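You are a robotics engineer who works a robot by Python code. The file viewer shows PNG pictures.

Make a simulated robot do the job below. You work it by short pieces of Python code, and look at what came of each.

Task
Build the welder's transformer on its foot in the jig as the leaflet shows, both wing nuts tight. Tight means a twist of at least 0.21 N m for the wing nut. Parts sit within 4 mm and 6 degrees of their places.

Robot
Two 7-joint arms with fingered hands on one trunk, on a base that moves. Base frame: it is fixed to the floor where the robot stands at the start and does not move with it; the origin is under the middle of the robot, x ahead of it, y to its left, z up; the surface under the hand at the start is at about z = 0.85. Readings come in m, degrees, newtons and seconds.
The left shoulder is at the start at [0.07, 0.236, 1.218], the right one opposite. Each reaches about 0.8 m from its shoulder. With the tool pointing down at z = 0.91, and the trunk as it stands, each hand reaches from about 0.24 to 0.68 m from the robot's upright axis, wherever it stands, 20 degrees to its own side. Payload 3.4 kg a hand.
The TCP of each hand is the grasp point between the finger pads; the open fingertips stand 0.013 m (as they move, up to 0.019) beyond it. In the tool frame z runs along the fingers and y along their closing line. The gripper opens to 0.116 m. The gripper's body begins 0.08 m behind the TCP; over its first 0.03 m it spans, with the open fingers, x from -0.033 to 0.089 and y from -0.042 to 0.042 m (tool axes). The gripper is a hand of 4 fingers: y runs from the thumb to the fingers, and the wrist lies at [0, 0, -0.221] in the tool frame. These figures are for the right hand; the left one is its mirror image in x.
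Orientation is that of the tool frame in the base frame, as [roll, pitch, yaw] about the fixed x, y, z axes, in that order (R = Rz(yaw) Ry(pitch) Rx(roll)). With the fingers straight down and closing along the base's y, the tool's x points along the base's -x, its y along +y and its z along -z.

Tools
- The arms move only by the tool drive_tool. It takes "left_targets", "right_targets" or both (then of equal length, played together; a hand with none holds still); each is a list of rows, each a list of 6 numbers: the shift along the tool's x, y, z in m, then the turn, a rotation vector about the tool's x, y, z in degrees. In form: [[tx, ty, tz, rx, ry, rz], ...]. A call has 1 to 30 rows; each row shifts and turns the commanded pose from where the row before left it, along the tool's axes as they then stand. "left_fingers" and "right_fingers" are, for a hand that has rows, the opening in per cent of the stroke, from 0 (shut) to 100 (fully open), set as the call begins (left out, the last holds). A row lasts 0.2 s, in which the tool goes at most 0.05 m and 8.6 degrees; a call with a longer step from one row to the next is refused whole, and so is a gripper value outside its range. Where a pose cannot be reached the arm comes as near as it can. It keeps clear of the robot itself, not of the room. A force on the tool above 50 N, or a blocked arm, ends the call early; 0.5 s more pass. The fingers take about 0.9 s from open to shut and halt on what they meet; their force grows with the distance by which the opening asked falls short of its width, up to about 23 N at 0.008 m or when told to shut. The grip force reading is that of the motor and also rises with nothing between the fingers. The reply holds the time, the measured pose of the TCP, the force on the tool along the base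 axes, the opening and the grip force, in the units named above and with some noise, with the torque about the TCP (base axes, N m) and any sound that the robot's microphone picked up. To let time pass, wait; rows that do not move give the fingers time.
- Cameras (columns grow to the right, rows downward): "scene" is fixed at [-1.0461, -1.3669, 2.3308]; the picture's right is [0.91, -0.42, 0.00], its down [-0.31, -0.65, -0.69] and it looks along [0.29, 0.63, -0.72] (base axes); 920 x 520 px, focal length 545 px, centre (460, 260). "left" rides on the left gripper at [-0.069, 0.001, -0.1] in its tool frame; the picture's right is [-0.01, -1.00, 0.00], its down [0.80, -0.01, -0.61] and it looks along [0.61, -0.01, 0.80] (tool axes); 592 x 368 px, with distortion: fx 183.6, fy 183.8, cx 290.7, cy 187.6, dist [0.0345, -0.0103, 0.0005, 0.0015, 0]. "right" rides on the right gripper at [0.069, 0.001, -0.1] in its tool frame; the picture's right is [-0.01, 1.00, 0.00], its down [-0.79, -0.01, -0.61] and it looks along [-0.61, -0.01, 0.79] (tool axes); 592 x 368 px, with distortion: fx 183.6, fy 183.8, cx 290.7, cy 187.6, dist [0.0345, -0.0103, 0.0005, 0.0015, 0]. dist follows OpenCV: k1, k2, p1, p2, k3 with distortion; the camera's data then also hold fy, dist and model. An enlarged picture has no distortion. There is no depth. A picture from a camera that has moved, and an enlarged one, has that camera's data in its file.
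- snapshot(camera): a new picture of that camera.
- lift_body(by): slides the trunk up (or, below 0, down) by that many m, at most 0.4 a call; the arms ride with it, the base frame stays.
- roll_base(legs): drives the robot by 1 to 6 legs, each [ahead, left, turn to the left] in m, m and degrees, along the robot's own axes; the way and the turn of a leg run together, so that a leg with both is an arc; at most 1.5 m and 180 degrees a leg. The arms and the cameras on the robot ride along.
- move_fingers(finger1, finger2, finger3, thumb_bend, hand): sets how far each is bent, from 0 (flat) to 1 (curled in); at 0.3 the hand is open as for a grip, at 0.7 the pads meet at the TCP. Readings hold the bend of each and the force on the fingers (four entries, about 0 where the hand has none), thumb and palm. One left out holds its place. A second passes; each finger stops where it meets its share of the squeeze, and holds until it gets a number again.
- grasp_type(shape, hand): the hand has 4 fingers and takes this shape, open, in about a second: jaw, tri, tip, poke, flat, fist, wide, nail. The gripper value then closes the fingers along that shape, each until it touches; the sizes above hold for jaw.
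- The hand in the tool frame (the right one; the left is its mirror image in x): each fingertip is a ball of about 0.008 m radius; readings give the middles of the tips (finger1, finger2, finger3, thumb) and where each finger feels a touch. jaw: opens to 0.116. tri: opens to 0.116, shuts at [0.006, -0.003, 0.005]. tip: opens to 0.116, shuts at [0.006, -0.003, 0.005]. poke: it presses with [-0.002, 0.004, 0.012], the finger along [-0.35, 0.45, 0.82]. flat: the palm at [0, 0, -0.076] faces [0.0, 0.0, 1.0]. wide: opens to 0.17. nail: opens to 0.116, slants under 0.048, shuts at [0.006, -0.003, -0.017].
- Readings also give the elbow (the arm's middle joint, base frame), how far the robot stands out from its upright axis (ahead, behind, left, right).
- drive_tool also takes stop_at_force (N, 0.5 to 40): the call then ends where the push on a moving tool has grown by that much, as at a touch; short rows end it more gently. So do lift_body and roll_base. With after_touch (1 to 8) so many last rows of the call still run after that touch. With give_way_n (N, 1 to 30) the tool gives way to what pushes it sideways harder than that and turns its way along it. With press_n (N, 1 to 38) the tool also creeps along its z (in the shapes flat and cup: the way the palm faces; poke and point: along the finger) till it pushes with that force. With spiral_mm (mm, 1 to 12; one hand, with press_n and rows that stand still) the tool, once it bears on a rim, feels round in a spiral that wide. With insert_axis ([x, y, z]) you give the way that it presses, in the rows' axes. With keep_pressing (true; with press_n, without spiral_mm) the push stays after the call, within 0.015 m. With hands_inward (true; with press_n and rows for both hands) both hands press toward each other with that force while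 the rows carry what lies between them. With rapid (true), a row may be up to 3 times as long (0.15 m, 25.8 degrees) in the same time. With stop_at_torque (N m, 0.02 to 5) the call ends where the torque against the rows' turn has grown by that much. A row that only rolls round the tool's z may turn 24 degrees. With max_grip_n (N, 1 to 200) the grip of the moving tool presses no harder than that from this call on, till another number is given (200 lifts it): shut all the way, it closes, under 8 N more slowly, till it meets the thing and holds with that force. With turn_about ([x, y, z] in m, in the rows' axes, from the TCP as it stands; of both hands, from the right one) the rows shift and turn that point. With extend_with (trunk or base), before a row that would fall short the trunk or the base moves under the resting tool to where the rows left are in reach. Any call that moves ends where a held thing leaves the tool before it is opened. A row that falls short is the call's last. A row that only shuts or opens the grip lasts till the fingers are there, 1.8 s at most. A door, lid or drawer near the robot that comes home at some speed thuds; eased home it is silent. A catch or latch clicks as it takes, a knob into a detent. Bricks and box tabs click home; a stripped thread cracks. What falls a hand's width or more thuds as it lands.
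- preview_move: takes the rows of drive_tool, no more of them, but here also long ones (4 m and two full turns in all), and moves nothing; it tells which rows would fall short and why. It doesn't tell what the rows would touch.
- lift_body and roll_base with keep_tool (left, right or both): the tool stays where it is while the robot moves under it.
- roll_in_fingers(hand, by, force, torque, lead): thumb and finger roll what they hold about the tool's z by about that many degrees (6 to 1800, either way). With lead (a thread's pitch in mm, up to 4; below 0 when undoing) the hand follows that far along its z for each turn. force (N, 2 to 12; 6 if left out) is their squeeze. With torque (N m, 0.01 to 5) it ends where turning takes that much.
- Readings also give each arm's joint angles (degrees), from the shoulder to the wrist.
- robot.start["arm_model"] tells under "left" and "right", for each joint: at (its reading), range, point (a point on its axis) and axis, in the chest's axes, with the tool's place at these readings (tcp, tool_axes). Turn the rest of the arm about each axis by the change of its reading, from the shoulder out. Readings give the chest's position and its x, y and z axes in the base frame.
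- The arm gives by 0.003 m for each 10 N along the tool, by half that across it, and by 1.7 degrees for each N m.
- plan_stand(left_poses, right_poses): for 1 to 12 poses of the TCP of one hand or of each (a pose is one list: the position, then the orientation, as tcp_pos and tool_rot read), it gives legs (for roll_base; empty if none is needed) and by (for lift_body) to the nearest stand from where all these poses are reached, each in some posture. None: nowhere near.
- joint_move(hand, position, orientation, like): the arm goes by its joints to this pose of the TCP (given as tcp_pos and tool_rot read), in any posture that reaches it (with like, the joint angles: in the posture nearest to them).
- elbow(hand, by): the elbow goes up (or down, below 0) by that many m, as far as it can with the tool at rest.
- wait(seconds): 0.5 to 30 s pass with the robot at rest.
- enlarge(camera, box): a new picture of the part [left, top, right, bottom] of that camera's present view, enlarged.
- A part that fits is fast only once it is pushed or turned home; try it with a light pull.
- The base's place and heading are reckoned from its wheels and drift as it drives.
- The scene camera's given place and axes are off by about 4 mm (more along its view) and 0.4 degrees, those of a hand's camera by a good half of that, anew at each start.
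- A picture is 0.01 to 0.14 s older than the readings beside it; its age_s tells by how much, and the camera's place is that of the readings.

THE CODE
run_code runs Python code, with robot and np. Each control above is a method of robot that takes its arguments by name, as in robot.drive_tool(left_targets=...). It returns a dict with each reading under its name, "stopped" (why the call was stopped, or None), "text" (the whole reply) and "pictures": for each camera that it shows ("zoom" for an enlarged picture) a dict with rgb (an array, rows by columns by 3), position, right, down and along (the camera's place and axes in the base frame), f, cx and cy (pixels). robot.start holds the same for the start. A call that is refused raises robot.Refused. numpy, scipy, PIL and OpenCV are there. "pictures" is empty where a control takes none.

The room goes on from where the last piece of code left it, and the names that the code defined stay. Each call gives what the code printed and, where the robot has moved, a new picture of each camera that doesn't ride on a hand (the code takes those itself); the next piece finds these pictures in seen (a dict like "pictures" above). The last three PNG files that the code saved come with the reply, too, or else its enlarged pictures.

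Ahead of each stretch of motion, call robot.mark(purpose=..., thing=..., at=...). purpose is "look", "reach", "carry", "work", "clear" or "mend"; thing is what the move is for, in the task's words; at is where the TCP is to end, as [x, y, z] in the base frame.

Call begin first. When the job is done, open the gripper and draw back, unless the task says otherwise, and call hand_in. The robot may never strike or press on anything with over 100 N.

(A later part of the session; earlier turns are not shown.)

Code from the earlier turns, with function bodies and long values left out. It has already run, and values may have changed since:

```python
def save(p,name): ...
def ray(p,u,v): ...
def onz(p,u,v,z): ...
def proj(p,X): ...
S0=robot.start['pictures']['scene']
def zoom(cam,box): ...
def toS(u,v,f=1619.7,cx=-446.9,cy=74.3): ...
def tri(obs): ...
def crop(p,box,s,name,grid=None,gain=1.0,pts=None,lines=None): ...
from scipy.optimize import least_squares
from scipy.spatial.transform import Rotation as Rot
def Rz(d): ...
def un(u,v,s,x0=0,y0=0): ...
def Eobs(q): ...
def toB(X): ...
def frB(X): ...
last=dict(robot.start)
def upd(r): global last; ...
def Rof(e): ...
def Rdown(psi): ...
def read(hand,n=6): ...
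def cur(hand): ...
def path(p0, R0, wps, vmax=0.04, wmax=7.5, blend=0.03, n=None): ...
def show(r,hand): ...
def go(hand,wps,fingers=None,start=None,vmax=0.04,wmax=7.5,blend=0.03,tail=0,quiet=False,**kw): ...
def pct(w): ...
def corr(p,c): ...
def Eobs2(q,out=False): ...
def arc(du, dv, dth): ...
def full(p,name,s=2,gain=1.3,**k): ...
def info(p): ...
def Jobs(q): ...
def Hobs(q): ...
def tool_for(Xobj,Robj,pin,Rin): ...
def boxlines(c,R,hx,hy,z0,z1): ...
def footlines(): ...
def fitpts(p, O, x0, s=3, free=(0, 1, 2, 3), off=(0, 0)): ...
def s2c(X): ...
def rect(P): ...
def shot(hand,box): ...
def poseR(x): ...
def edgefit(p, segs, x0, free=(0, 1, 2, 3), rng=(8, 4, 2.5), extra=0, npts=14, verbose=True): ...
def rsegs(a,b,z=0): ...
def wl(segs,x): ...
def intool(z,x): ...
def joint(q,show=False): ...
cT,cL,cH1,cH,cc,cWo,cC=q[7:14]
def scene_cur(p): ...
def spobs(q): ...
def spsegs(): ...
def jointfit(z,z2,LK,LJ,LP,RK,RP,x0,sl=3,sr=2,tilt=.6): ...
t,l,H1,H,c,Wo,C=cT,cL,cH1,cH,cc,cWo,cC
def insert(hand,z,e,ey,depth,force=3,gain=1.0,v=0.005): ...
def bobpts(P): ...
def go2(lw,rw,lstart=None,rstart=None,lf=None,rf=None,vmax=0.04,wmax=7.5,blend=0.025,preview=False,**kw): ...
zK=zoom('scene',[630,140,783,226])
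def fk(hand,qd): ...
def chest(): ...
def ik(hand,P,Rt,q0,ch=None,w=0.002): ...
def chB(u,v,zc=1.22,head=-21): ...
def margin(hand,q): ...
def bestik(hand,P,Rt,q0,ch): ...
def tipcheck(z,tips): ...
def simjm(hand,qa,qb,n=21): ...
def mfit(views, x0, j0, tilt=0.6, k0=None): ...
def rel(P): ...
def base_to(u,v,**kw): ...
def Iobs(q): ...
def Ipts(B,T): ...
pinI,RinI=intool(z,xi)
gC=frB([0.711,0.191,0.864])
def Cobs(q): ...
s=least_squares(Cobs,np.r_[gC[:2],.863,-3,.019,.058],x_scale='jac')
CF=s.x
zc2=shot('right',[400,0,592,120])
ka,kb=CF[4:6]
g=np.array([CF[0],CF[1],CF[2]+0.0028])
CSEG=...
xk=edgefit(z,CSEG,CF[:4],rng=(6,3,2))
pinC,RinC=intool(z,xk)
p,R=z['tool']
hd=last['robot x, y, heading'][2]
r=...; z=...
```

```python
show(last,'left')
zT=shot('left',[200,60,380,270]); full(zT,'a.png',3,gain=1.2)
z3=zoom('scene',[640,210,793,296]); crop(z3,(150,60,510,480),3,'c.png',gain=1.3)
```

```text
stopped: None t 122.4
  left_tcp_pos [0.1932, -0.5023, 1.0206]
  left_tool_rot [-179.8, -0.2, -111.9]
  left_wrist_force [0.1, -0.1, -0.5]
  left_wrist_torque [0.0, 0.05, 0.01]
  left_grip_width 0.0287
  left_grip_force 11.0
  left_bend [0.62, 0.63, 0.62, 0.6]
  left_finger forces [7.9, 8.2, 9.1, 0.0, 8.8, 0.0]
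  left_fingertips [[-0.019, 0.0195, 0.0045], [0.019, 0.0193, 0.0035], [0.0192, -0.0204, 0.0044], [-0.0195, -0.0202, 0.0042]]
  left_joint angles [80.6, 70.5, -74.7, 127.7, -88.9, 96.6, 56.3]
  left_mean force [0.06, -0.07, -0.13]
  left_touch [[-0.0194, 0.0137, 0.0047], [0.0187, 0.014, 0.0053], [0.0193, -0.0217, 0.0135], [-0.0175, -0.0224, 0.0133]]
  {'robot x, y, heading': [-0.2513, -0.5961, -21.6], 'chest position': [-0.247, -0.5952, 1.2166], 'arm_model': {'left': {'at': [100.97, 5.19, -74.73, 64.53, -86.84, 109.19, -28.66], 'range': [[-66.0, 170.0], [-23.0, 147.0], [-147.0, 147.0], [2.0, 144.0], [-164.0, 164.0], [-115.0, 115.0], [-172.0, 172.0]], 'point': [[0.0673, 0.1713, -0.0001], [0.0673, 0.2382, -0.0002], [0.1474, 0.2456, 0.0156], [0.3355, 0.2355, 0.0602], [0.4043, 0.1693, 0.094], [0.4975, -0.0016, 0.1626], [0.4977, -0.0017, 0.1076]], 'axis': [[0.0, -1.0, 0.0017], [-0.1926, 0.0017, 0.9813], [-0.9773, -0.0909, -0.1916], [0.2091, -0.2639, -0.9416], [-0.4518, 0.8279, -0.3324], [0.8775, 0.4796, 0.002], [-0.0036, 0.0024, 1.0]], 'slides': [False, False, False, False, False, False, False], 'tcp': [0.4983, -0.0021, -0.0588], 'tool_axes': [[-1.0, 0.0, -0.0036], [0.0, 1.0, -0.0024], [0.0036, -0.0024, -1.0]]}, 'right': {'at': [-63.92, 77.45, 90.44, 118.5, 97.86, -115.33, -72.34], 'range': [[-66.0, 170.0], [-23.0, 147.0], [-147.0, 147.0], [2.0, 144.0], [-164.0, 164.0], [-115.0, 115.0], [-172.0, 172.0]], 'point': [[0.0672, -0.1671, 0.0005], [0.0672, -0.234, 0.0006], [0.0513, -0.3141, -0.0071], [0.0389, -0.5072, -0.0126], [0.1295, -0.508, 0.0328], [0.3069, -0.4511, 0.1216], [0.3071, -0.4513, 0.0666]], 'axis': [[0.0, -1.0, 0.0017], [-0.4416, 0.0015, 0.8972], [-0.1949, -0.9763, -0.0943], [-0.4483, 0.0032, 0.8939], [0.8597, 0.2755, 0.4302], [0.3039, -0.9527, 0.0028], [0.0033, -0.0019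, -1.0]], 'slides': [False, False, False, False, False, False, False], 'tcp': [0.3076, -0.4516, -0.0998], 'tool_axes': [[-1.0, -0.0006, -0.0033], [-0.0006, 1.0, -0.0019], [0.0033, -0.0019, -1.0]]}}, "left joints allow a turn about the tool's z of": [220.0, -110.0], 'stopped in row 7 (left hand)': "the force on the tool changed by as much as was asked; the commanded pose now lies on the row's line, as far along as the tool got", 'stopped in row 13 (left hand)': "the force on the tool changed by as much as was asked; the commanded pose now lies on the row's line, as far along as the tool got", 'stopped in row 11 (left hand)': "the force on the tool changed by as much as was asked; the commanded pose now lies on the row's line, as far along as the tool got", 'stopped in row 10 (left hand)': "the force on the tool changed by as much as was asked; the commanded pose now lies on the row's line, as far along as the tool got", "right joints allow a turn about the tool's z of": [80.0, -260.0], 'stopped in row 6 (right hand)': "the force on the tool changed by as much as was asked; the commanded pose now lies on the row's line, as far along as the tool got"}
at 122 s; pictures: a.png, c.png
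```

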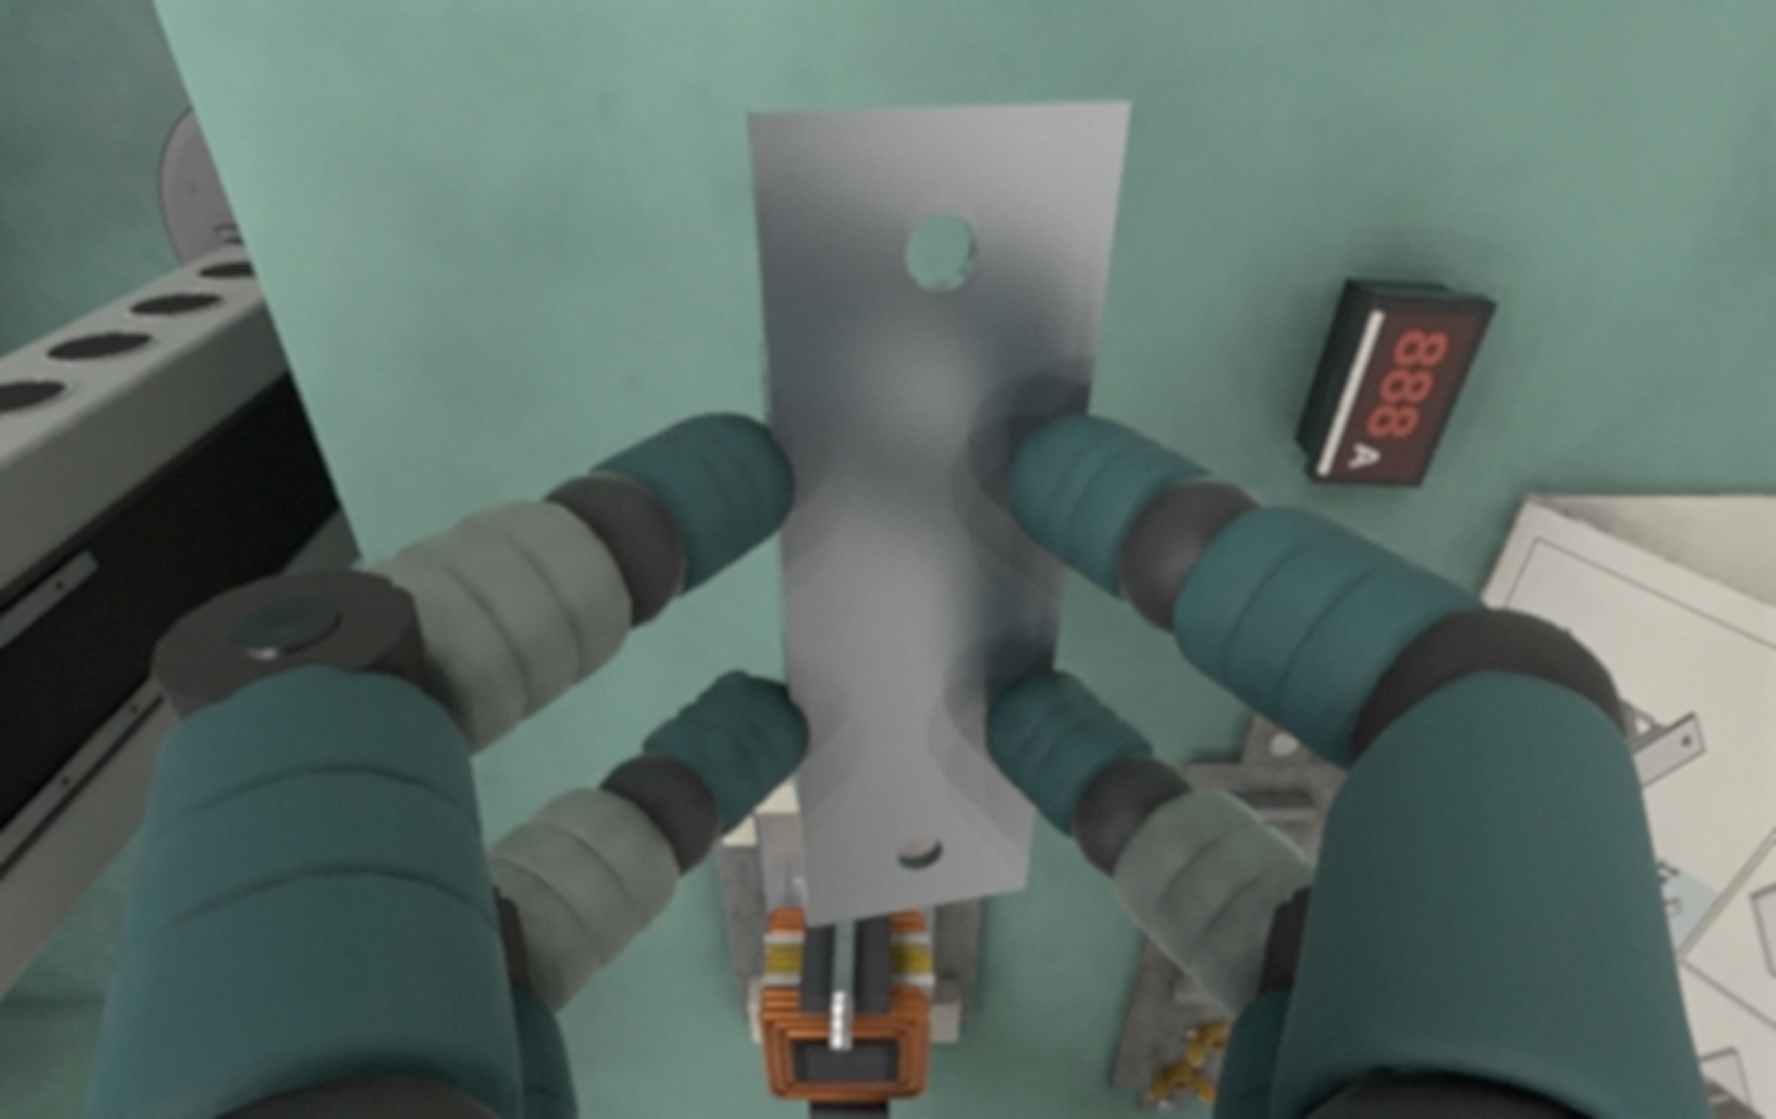

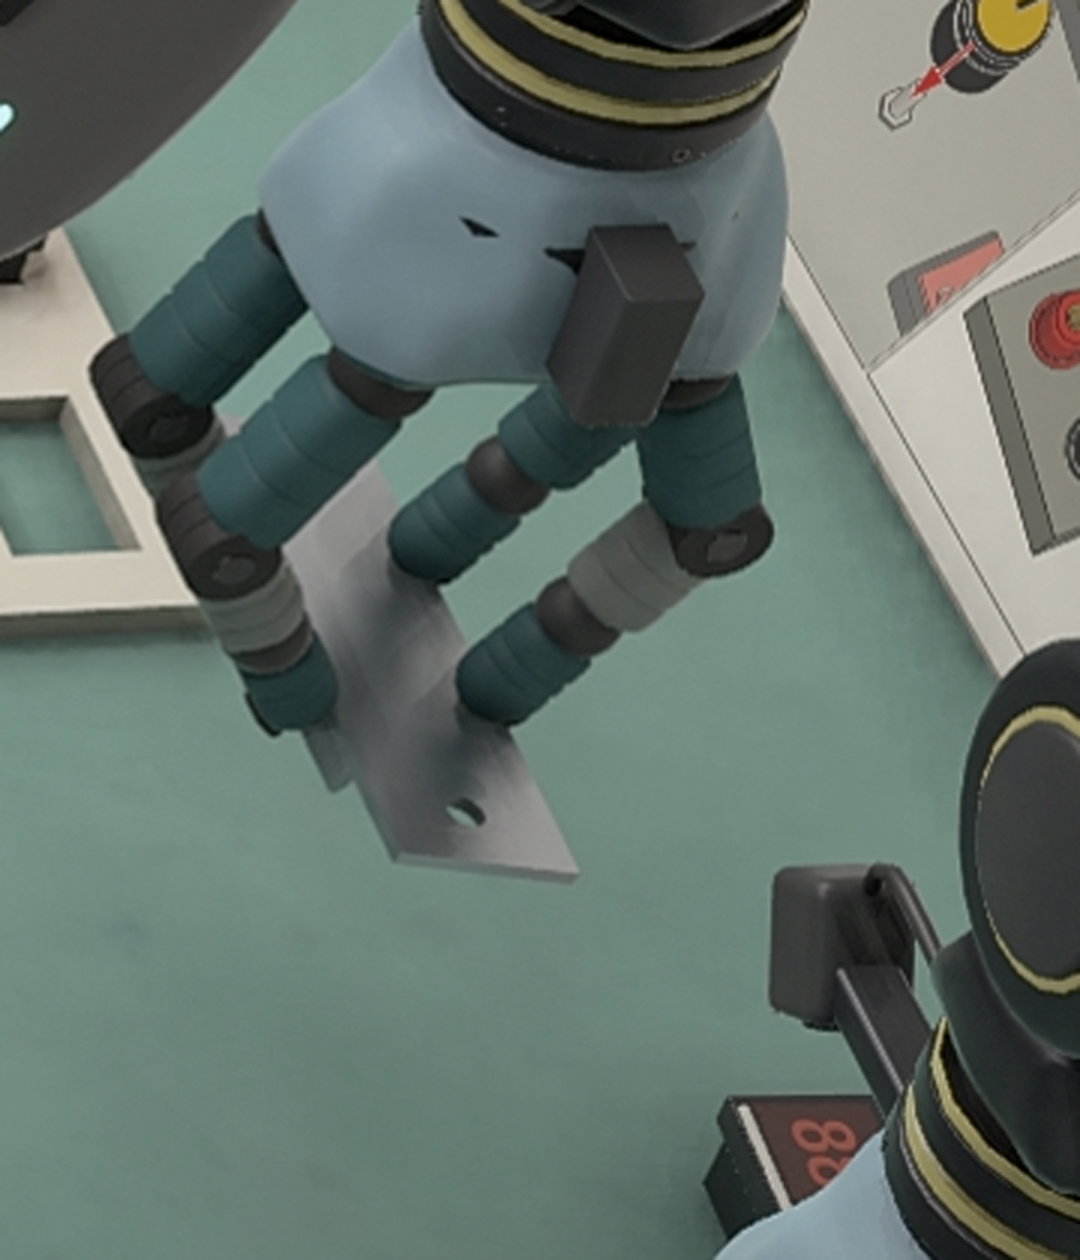

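```python
def Cpts(P): return [(X,*uv) for X,uv in zip(((-ka,kb,0),(ka,kb,0),(ka,-kb,0),(-ka,-kb,0),(0,.0449,0),(0,-.0449,0)),P) if uv is not None]
p,R=zT['tool']
xt=fitpts(zT,Cpts([(749,113),(1132,99),(1025,887),(808,927),(941,252),(920,854)]),[*(p+[0,0,-.008]),-21.9,0,16],free=range(6))
pinT,RinT=intool(zT,xt); print(pinT,Rot.from_matrix(RinT).as_euler('xyz',degrees=True))
S1=scene_cur(S0); print('holder',[toB(onz(S1,u,v,.85)) for u,v in((628,257),(678,254),(658,260))])
tgt=frB([0.36,-0.425,0.8612])
pt,Rt=tool_for(tgt,Rz(-21.6),pinT,RinT); print(toB(pt),Rot.from_matrix(Rt).as_euler('xyz',degrees=True))
wps=[(pt+[0,0,0.06],Rt),(pt+[0,0,0.008],Rt)]
print(robot.preview_move(left_targets=path(p,R,wps+[(pt,Rt)],0.025,5))['text'])
print(ik('left',pt,Rt,np.array(last['left_joint angles'])))
```

```text
fit [  0.197   -0.5066   1.0139 -21.7462   0.4258  13.2299] rms px 0.22 max 0.44
[ 0.0011 -0.0042  0.0069] [-179.4592  -13.5212  -90.166 ]
holder [array([ 0.2456, -0.2462,  0.85  ]), array([ 0.4397, -0.2441,  0.85  ]), array([ 0.3537, -0.2696,  0.85  ])]
[ 0.3544 -0.4238  0.867 ] [-166.4773   -0.502  -111.7614]
every row is in reach
left fingertips at the last pose, as now bent (base frame): [[0.168, -0.5, 0.858], [0.154, -0.535, 0.859], [0.189, -0.549, 0.867], [0.203, -0.514, 0.867]]
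(array([  61.3,   69.4,  -89.2,  132.8, -128.3,   72.6,   69. ]), 0.0, array([ 0.093, -0.208,  1.156]))
at 122 s; pictures: scene
```

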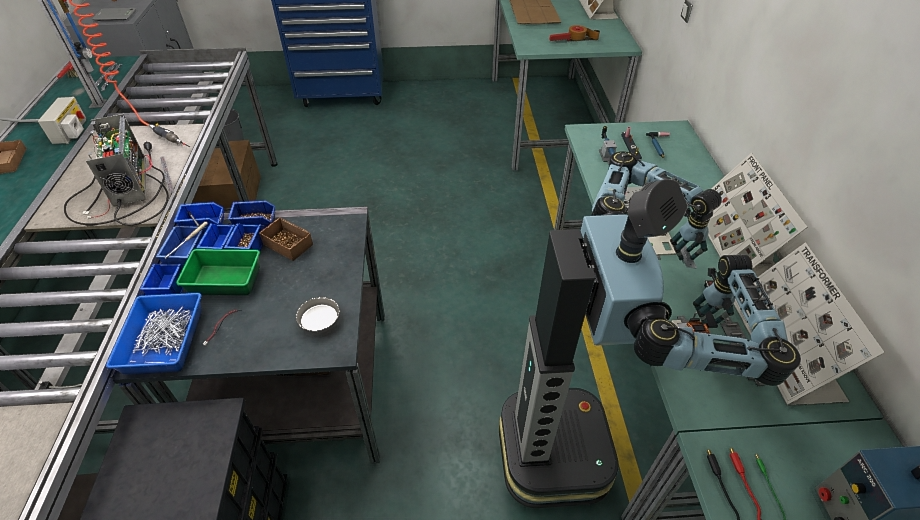

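```python
pt,Rt=tool_for(tgt,Rz(-21.6)@Rof([0,3.5,0]),pinT,RinT)
robot.mark(purpose='mend',thing='clamp bar',at=[float(x) for x in pt])
r=go('left',[(pt+[0,0,0.06],Rt),(pt+[0,0,0.009],Rt)],start=(p,R),vmax=0.025,wmax=4,quiet=True); print(r['stopped'],r['left_grip_width'],r['left_finger forces'])
rows=[[*map(float,Rt.T@np.array([0,0,-0.003])),0,0,0]]*4
r=upd(robot.drive_tool(left_targets=rows,stop_at_force=2.5)); show(r,'left')
zq=shot('left',[200,60,380,270]); full(zq,'b.png',2,gain=1.2)
if r['stopped']:
    r=upd(robot.drive_tool(left_targets=[[0]*6],left_fingers=pct(0.046),max_grip_n=7)); show(r,'left')
zq=shot('left',[200,60,380,270]); full(zq,'a.png',3,gain=1.2)
```

```text
None 0.0285 [7.9, 8.1, 8.6, 0.0, 8.4, 0.1]
stopped: stopped in row 4 (left hand): the force on the tool changed by as much as was asked; the commanded pose now lies on the row's line, as far along as the tool got t 126.5
  left_tcp_pos [0.1787, -0.5238, 0.8677]
  left_tool_rot [-170.1, -0.5, -111.9]
  left_wrist_force [-0.6, -0.6, -0.5]
  left_wrist_torque [0.03, -0.02, 0.0]
  left_grip_width 0.0285
  left_grip_force 11.0
  left_bend [0.62, 0.62, 0.62, 0.6]
  left_finger forces [8.0, 8.1, 8.8, 0.1, 8.8, 0.0]
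  left_fingertips [[-0.0179, 0.0198, 0.0044], [0.019, 0.0193, 0.0035], [0.0192, -0.0204, 0.0044], [-0.0195, -0.0202, 0.0042]]
  left_touch [[-0.0183, 0.0136, 0.0055], [0.0198, 0.0135, 0.0049], [0.019, -0.0218, 0.0126], [-0.0195, -0.0211, 0.0129]]
  left_joint angles [61.0, 68.7, -87.3, 130.7, -123.2, 74.1, 65.9]
  {"left joints allow a turn about the tool's z of": [240.0, -110.0], 'robot x, y, heading': [-0.2513, -0.5961, -21.6], 'chest position': [-0.2482, -0.5973, 1.2184], 'stopped in row 4 (left hand)': "the force on the tool changed by as much as was asked; the commanded pose now lies on the row's line, as far along as the tool got"}
stopped: None t 127.7
  left_tcp_pos [0.1778, -0.5248, 0.8682]
  left_tool_rot [-170.1, -0.5, -111.9]
  left_wrist_force [1.1, -0.6, 2.5]
  left_mean force [0.41, 0.0, 0.1]
  left_wrist_torque [0.03, 0.03, -0.03]
  left_grip_width 0.0454
  left_grip_force 0.1
  left_bend [0.56, 0.55, 0.55, 0.54]
  left_finger forces [1.9, 0.0, 0.1, 0.0, 0.1, 0.0]
  left_fingertips [[-0.019, 0.0285, 0.0034], [0.0188, 0.031, 0.0047], [0.0194, -0.0302, 0.0046], [-0.0187, -0.0309, 0.005]]
  left_touch [[-0.021, 0.0313, 0.0126], None, None, None]
  left_joint angles [61.1, 68.7, -87.2, 130.7, -123.0, 74.2, 65.7]
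  {"left joints allow a turn about the tool's z of": [240.0, -110.0], 'robot x, y, heading': [-0.2513, -0.5961, -21.6], 'chest position': [-0.2483, -0.5975, 1.2185]}
at 128 s; pictures: scene, b.png, a.png
```

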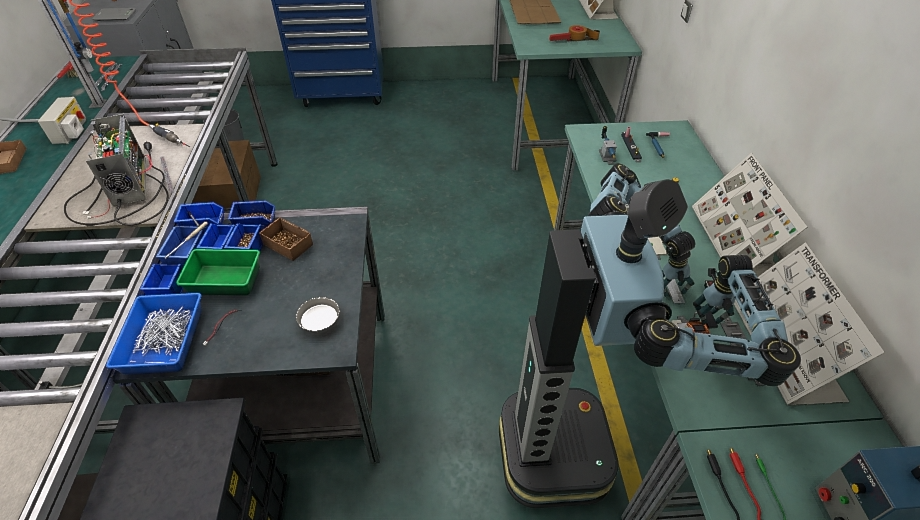

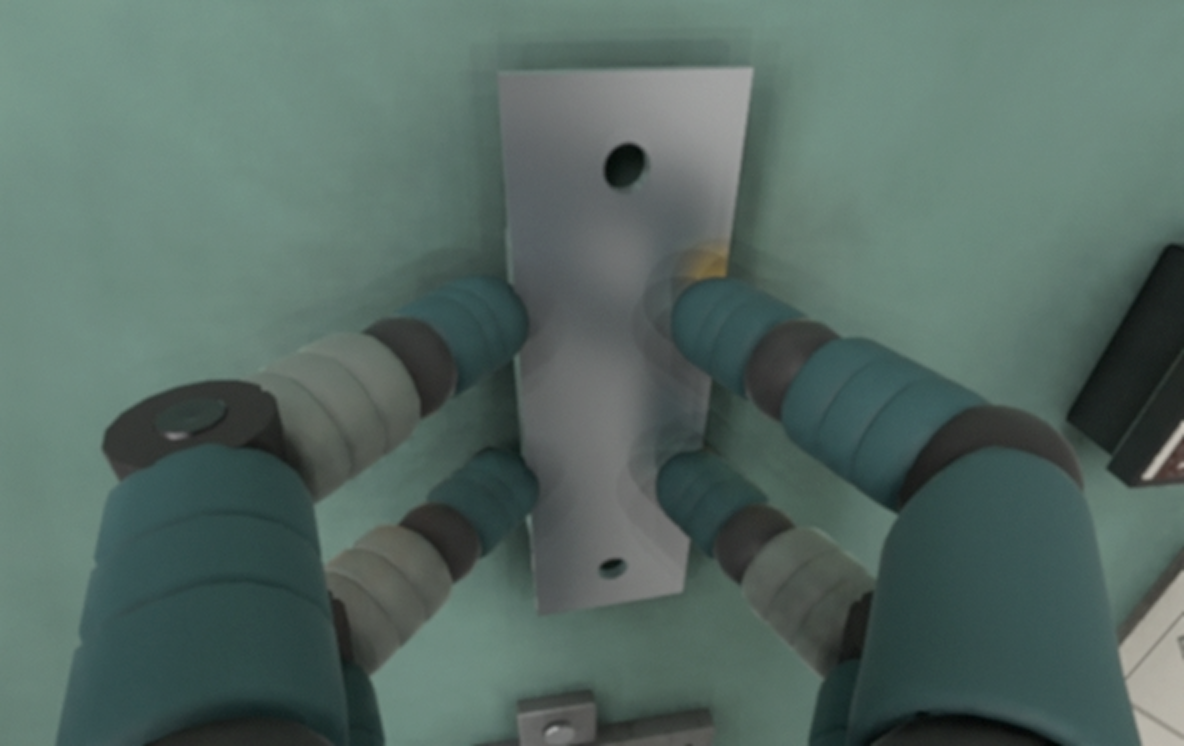

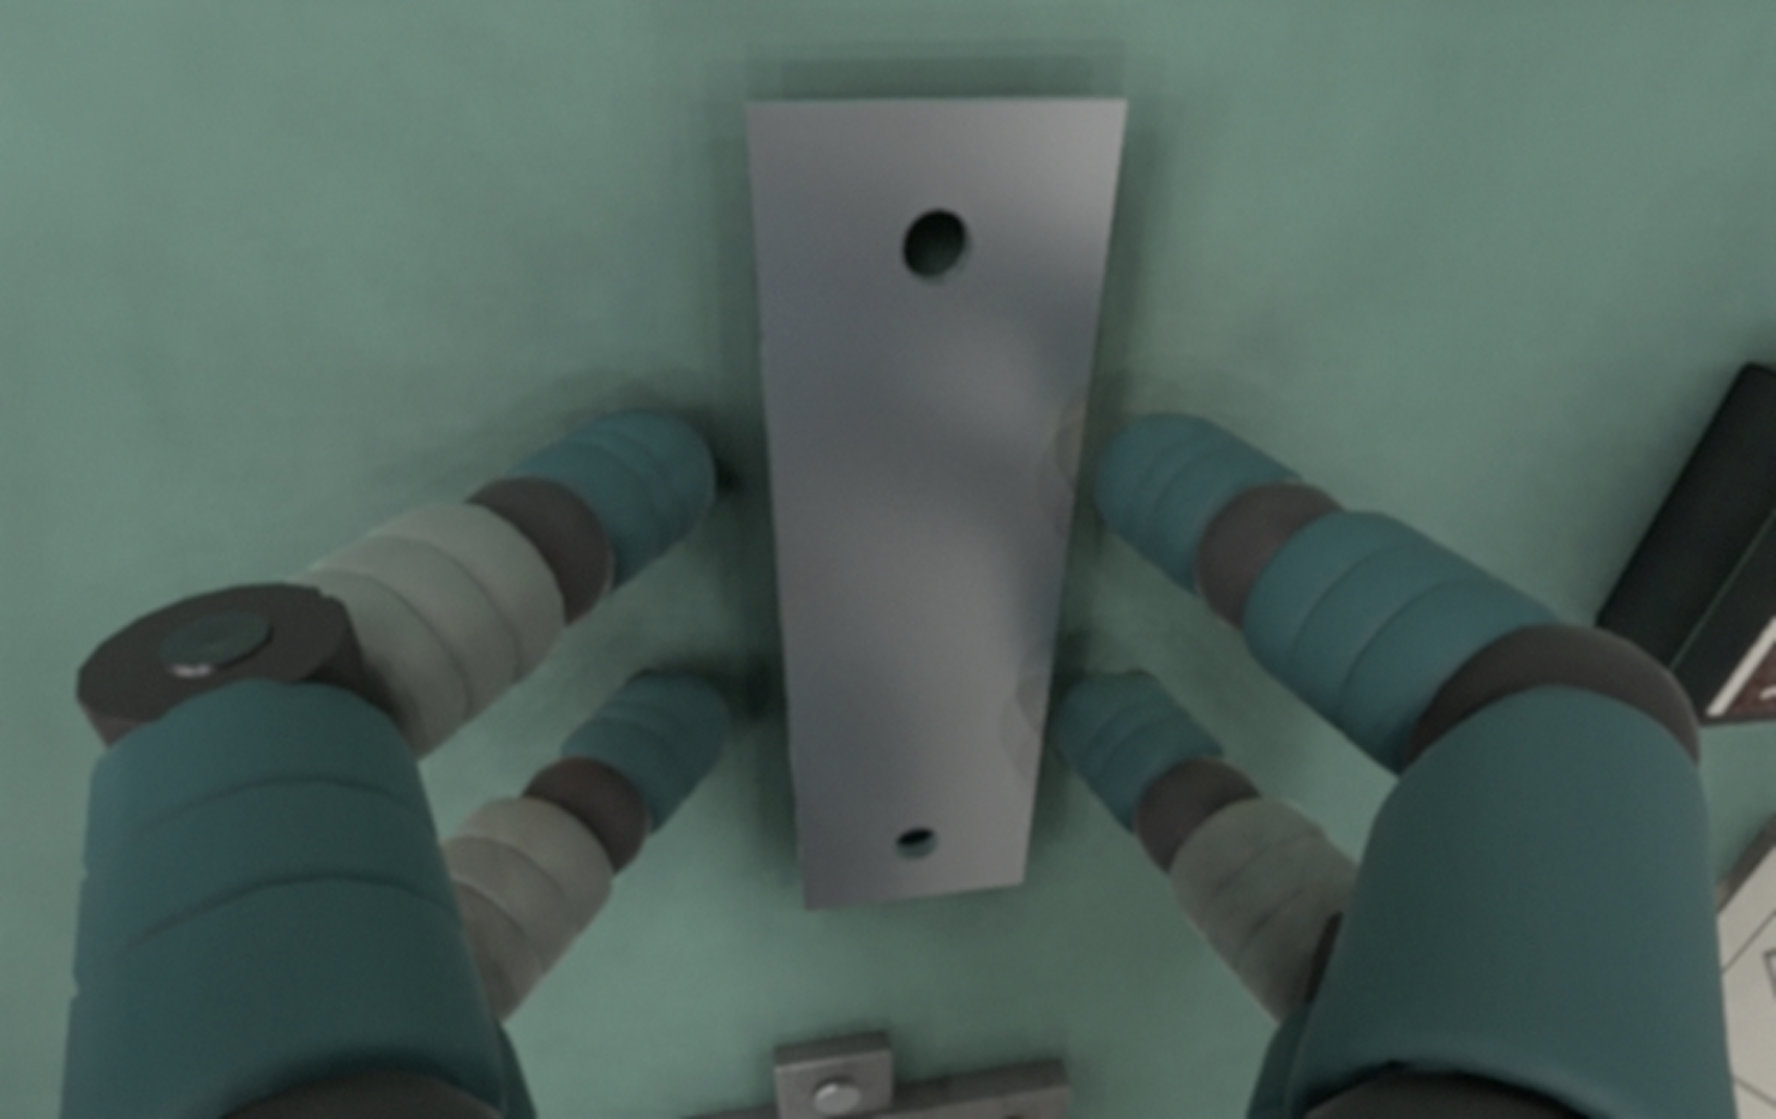

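```python
xb=fitpts(zq,Cpts([(746,102),(1128,98),(1022,883),(806,910),(937,246),(916,843)]),[*tgt,-21.6],free=range(6))
V1=(z,3,(0,0),[((-t,l,H1),771,353),((t,l,H1),941,350),((-t+c,Wo+c,H),777,414),((t-c,Wo+c,H),937,412),((-t,l,0),798,310),((t,l,0),931,308)],
 [((-Pa,Pb,Pz),610,53),((Pa,Pb,Pz),1105,44),((-Ba,Bb,Bz),636,94),((Ba,Bb,Bz),1078,86),((-Bi,Bb,Bz),775,91),((Bi,Bb,Bz),937,88),((-Ba,Bs,Bz),657,261),((Ba,Bs,Bz),1061,256),((-Ba,-Bb,Bz),728,749),((0,Sb,Sz),849,338)],
 Ipts([(774,457),(1015,453)],[(773,488),(1018,484),(986,958),(815,960)]))
e,ey,q=mfit([V1],[.094,-.731,.986,-21.6],[.089,-.725,.85,-21.3]); jx=np.r_[q[:4],0,0]
pinI2,RinI2=intool(z,q[7:13]); print(pinI2,pinI)
kc=Rz(q[3])@np.array([q[4]*.5,q[5]*.5,Fz])+q[:3]
pt,Rt=tool_for(kc+[0,0,cH+0.026],Rz(q[3]-.1),pinI,RinI)
gC=np.array([xb[0],xb[1],xb[2]+0.0028+0.003]); RC=Rdown(xb[3]-90)
robot.mark(purpose='carry',thing='I core',at=[float(x) for x in pt-[0,0,0.026]])
r=go2([(gC,RC)],[(pt,Rt)],lstart=zq['tool'],rstart=z['tool'],lf=pct(0.05),vmax=0.012,wmax=3); show(r,'right'); show(r,'left')
z=shot('right',[200,40,380,260]); full(z,'a.png',3,gain=1.6)
z2=shot('left',[240,215,340,300]); full(z2,'b.png',3,gain=1.5)
```

```text
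fit [  0.183   -0.5286   0.8601 -21.9228  -0.2532  -0.5135] rms px 0.36 max 0.78
jig [  0.0886  -0.7244   0.8503 -21.4909] core in jig [ 0.0003 -0.0001 -0.1029] 
part [  0.0939  -0.7303   0.9853 -21.3474   0.2693   0.0512] dr [] rms 0.39 max 0.86
part-core [ 0.0067 -0.0035  0.1145] yaw 0.24643960459380188 | part-jig [ 0.0071 -0.0036  0.135 ] 0.14354269211116844
[0.0021 0.0001 0.013 ] [ 0.0019 -0.      0.0131]
stopped: None t 129.3
  right_tcp_pos [0.0868, -0.7269, 0.9696]
  right_tool_rot [179.8, -0.1, 68.3]
  right_wrist_force [-0.6, 1.0, -0.6]
  right_wrist_torque [0.02, 0.03, 0.0]
  right_grip_width 0.0262
  right_grip_force 11.7
  right_bend [0.62, 0.62, 0.62, 0.61]
  right_finger forces [13.0, 9.7, 9.9, 0.1, 12.7, 0.0]
  right_fingertips [[0.0192, 0.0203, 0.0041], [-0.0184, 0.0198, 0.0052], [-0.0185, -0.0195, 0.0051], [0.019, -0.0197, 0.0045]]
  right_touch [[0.0193, 0.0155, 0.0041], [-0.019, 0.0149, 0.0048], [-0.0187, -0.0147, 0.0051], [0.019, -0.0147, 0.0034]]
  right_joint angles [85.0, 20.1, -90.1, 110.8, 84.7, -89.9, 91.0]
  {"left joints allow a turn about the tool's z of": [230.0, -110.0], "right joints allow a turn about the tool's z of": [80.0, -260.0], 'robot x, y, heading': [-0.2513, -0.5961, -21.6], 'chest position': [-0.2482, -0.5974, 1.2184]}
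stopped: None t 129.3
  left_tcp_pos [0.1824, -0.5279, 0.8654]
  left_tool_rot [-179.7, 0.0, -111.8]
  left_wrist_force [0.4, -0.2, -0.5]
  left_wrist_torque [0.04, 0.02, 0.0]
  left_grip_width 0.0497
  left_grip_force 0.0
  left_bend [0.52, 0.53, 0.53, 0.53]
  left_finger forces [0.0, 0.0, 0.0, 0.0, 0.1, 0.0]
  left_fingertips [[-0.019, 0.0338, 0.0055], [0.0194, 0.0334, 0.0053], [0.0189, -0.0333, 0.0051], [-0.0191, -0.0327, 0.0047]]
  left_joint angles [63.0, 63.0, -85.5, 121.7, -111.2, 79.8, 59.8]
  {"left joints allow a turn about the tool's z of": [230.0, -110.0], "right joints allow a turn about the tool's z of": [80.0, -260.0], 'robot x, y, heading': [-0.2513, -0.5961, -21.6], 'chest position': [-0.2482, -0.5974, 1.2184]}
at 129 s; pictures: scene, a.png, b.png
```

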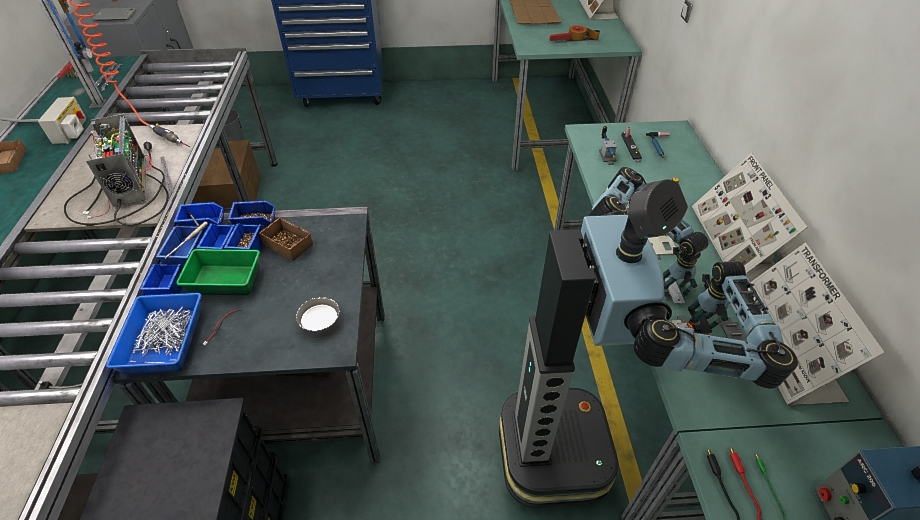

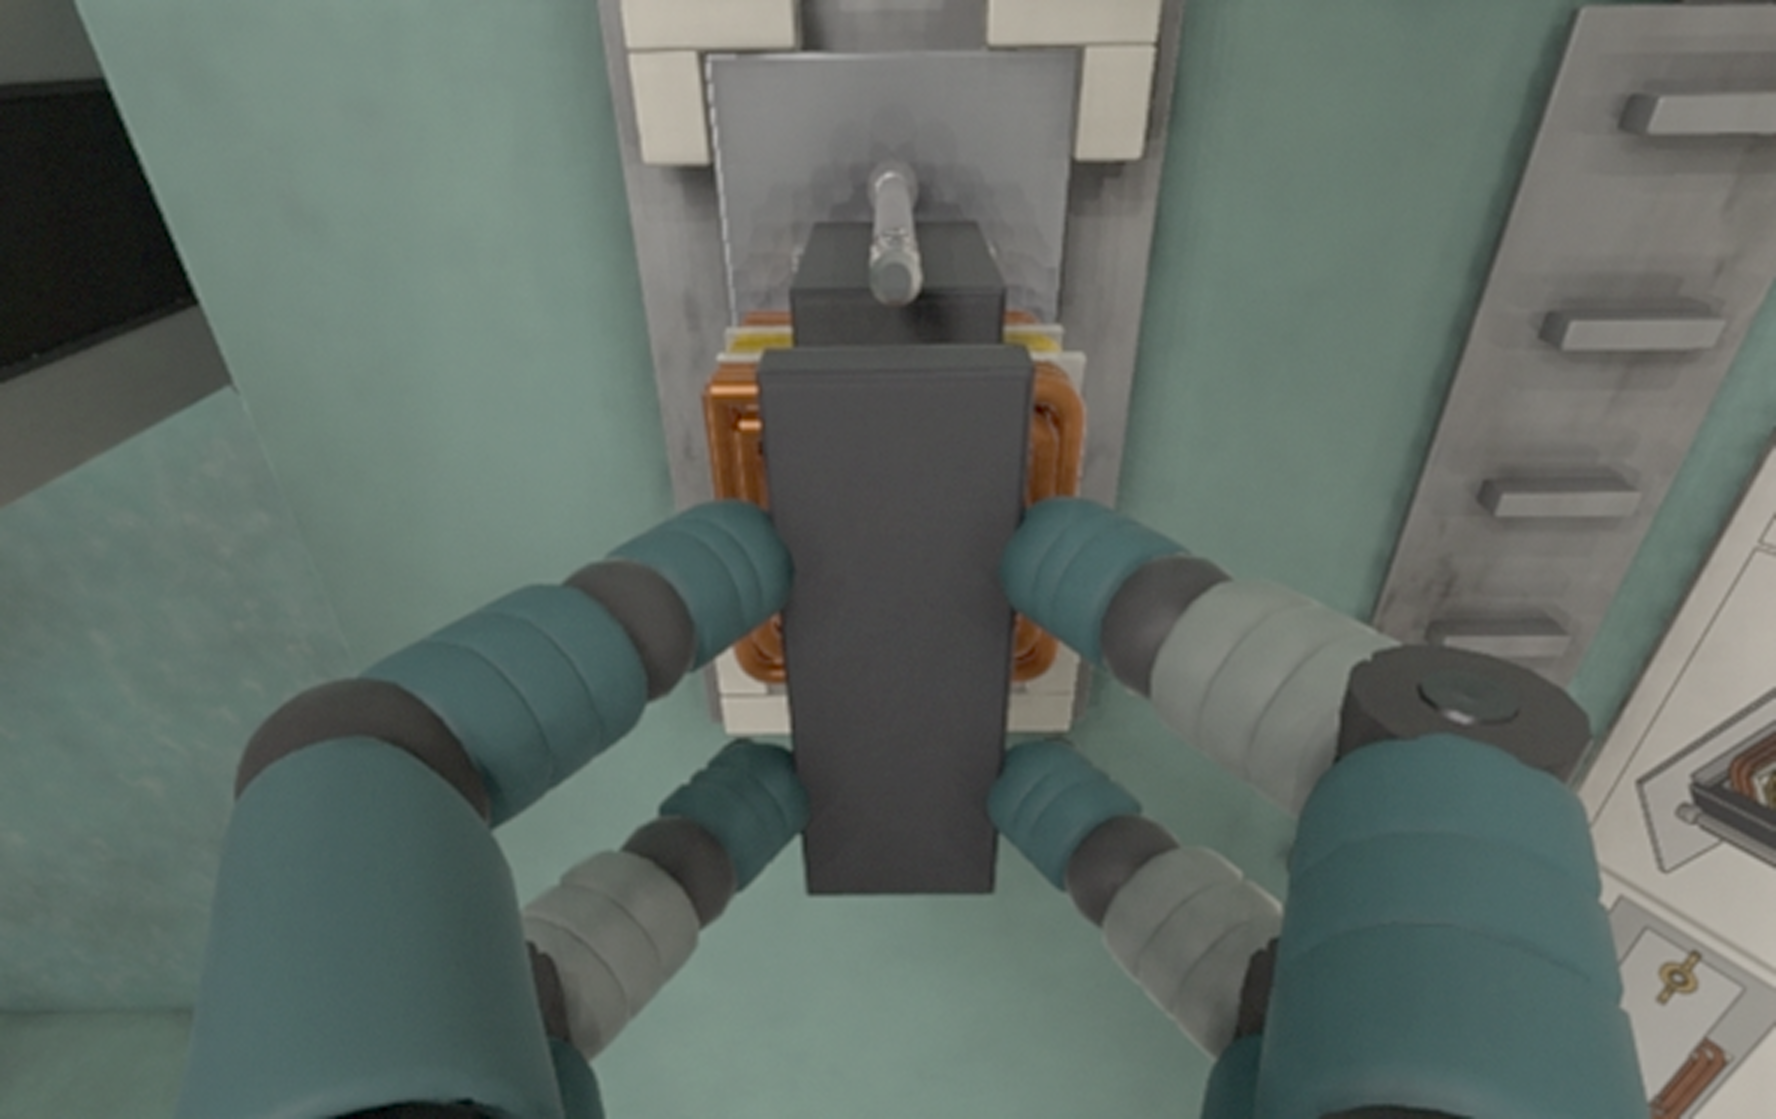

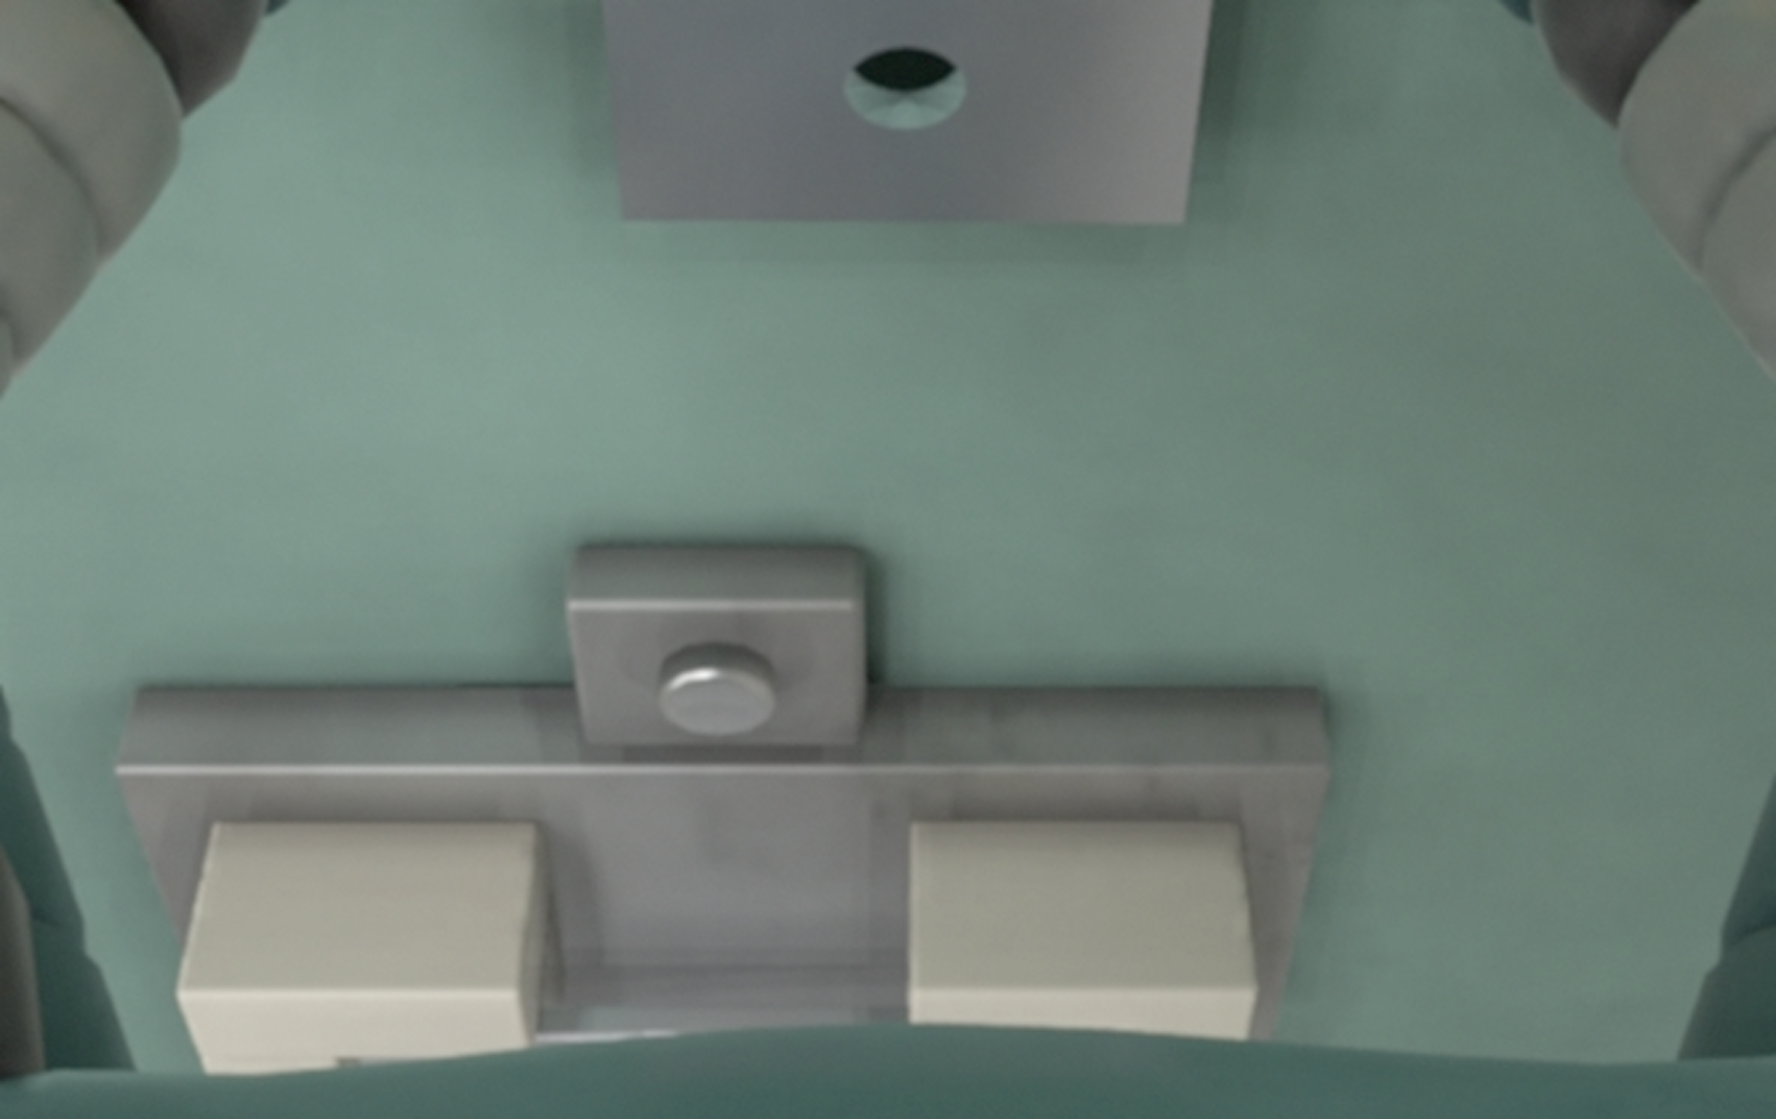

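```python
V1=(z,3,(0,0),[((-t,l,H1),790,289),((t,l,H1),1006,287),((-t,l,0),814,223),((t,l,0),979,222)],
 [((-Ba,Bs,Bz),644,163),((Ba,Bs,Bz),1141,158),((-Ba,-Bb,Bz),725,734),((Ba,-Bb,Bz),1071,731),((0,Sb,Sz),895,278),((-Fa,Fb,Fz),708,58),((Fa,Fb,Fz),1077,54)],
 Ipts([(764,349),(1026,346)],[(762,381),(1029,378),(993,892),(809,894)]))
e,ey,q=mfit([V1],[.0886,-.7244,.956,-21.6],jx)
ej=toB(q[7:10]-q[:3]); ej[0]-=0.0001; eyj=q[10]-q[3]+0.05
if np.abs(ej[:2]).max()<.003:
    r=insert('right',z,ej,eyj,e[2]-cH+0.003,force=3,gain=1,v=.004)
    z=shot('right',[200,50,380,270]); full(z,'a.png',3,gain=1.6); print(z['tool'][0])
```

```text
jig [  0.0887  -0.7246   0.8508 -21.5739] core in jig [ 0.0003  0.0001 -0.2155] 
part [  0.0882  -0.7259   0.9568 -21.4115   0.3537  -0.0136] dr [] rms 0.41 max 0.86
part-core [-0.0003 -0.0015  0.0856] yaw 0.3778897818643535 | part-jig [ 0.     -0.0014  0.1061] 0.1624087501861844
stopped: stopped in row 9 (right hand): the force on the tool changed by as much as was asked; the commanded pose now lies on the row's line, as far along as the tool got t 131.8
  right_tcp_pos [0.0878, -0.7267, 0.9444]
  right_tool_rot [179.9, -0.1, 68.3]
  right_wrist_force [0.3, 0.7, -0.2]
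  right_wrist_torque [-0.01, 0.02, -0.01]
  right_grip_width 0.0262
  right_grip_force 12.2
  right_bend [0.62, 0.62, 0.62, 0.61]
  right_finger forces [13.3, 9.7, 10.4, 0.0, 12.7, 0.0]
  right_fingertips [[0.0192, 0.0203, 0.0041], [-0.0184, 0.0198, 0.0052], [-0.0185, -0.0195, 0.0051], [0.019, -0.0197, 0.0045]]
  right_touch [[0.0186, 0.015, 0.0045], [-0.0185, 0.015, 0.0051], [-0.0192, -0.0151, 0.0048], [0.0185, -0.015, 0.0036]]
  right_joint angles [82.6, 19.6, -92.3, 109.8, 81.5, -87.9, 90.8]
  {"right joints allow a turn about the tool's z of": [80.0, -260.0], 'robot x, y, heading': [-0.2513, -0.5961, -21.6], 'chest position': [-0.2482, -0.5974, 1.2184], 'stopped in row 9 (right hand)': "the force on the tool changed by as much as was asked; the commanded pose now lies on the row's line, as far along as the tool got"}
[ 0.0873 -0.7259  0.9434]
at 132 s; pictures: scene, a.png
```

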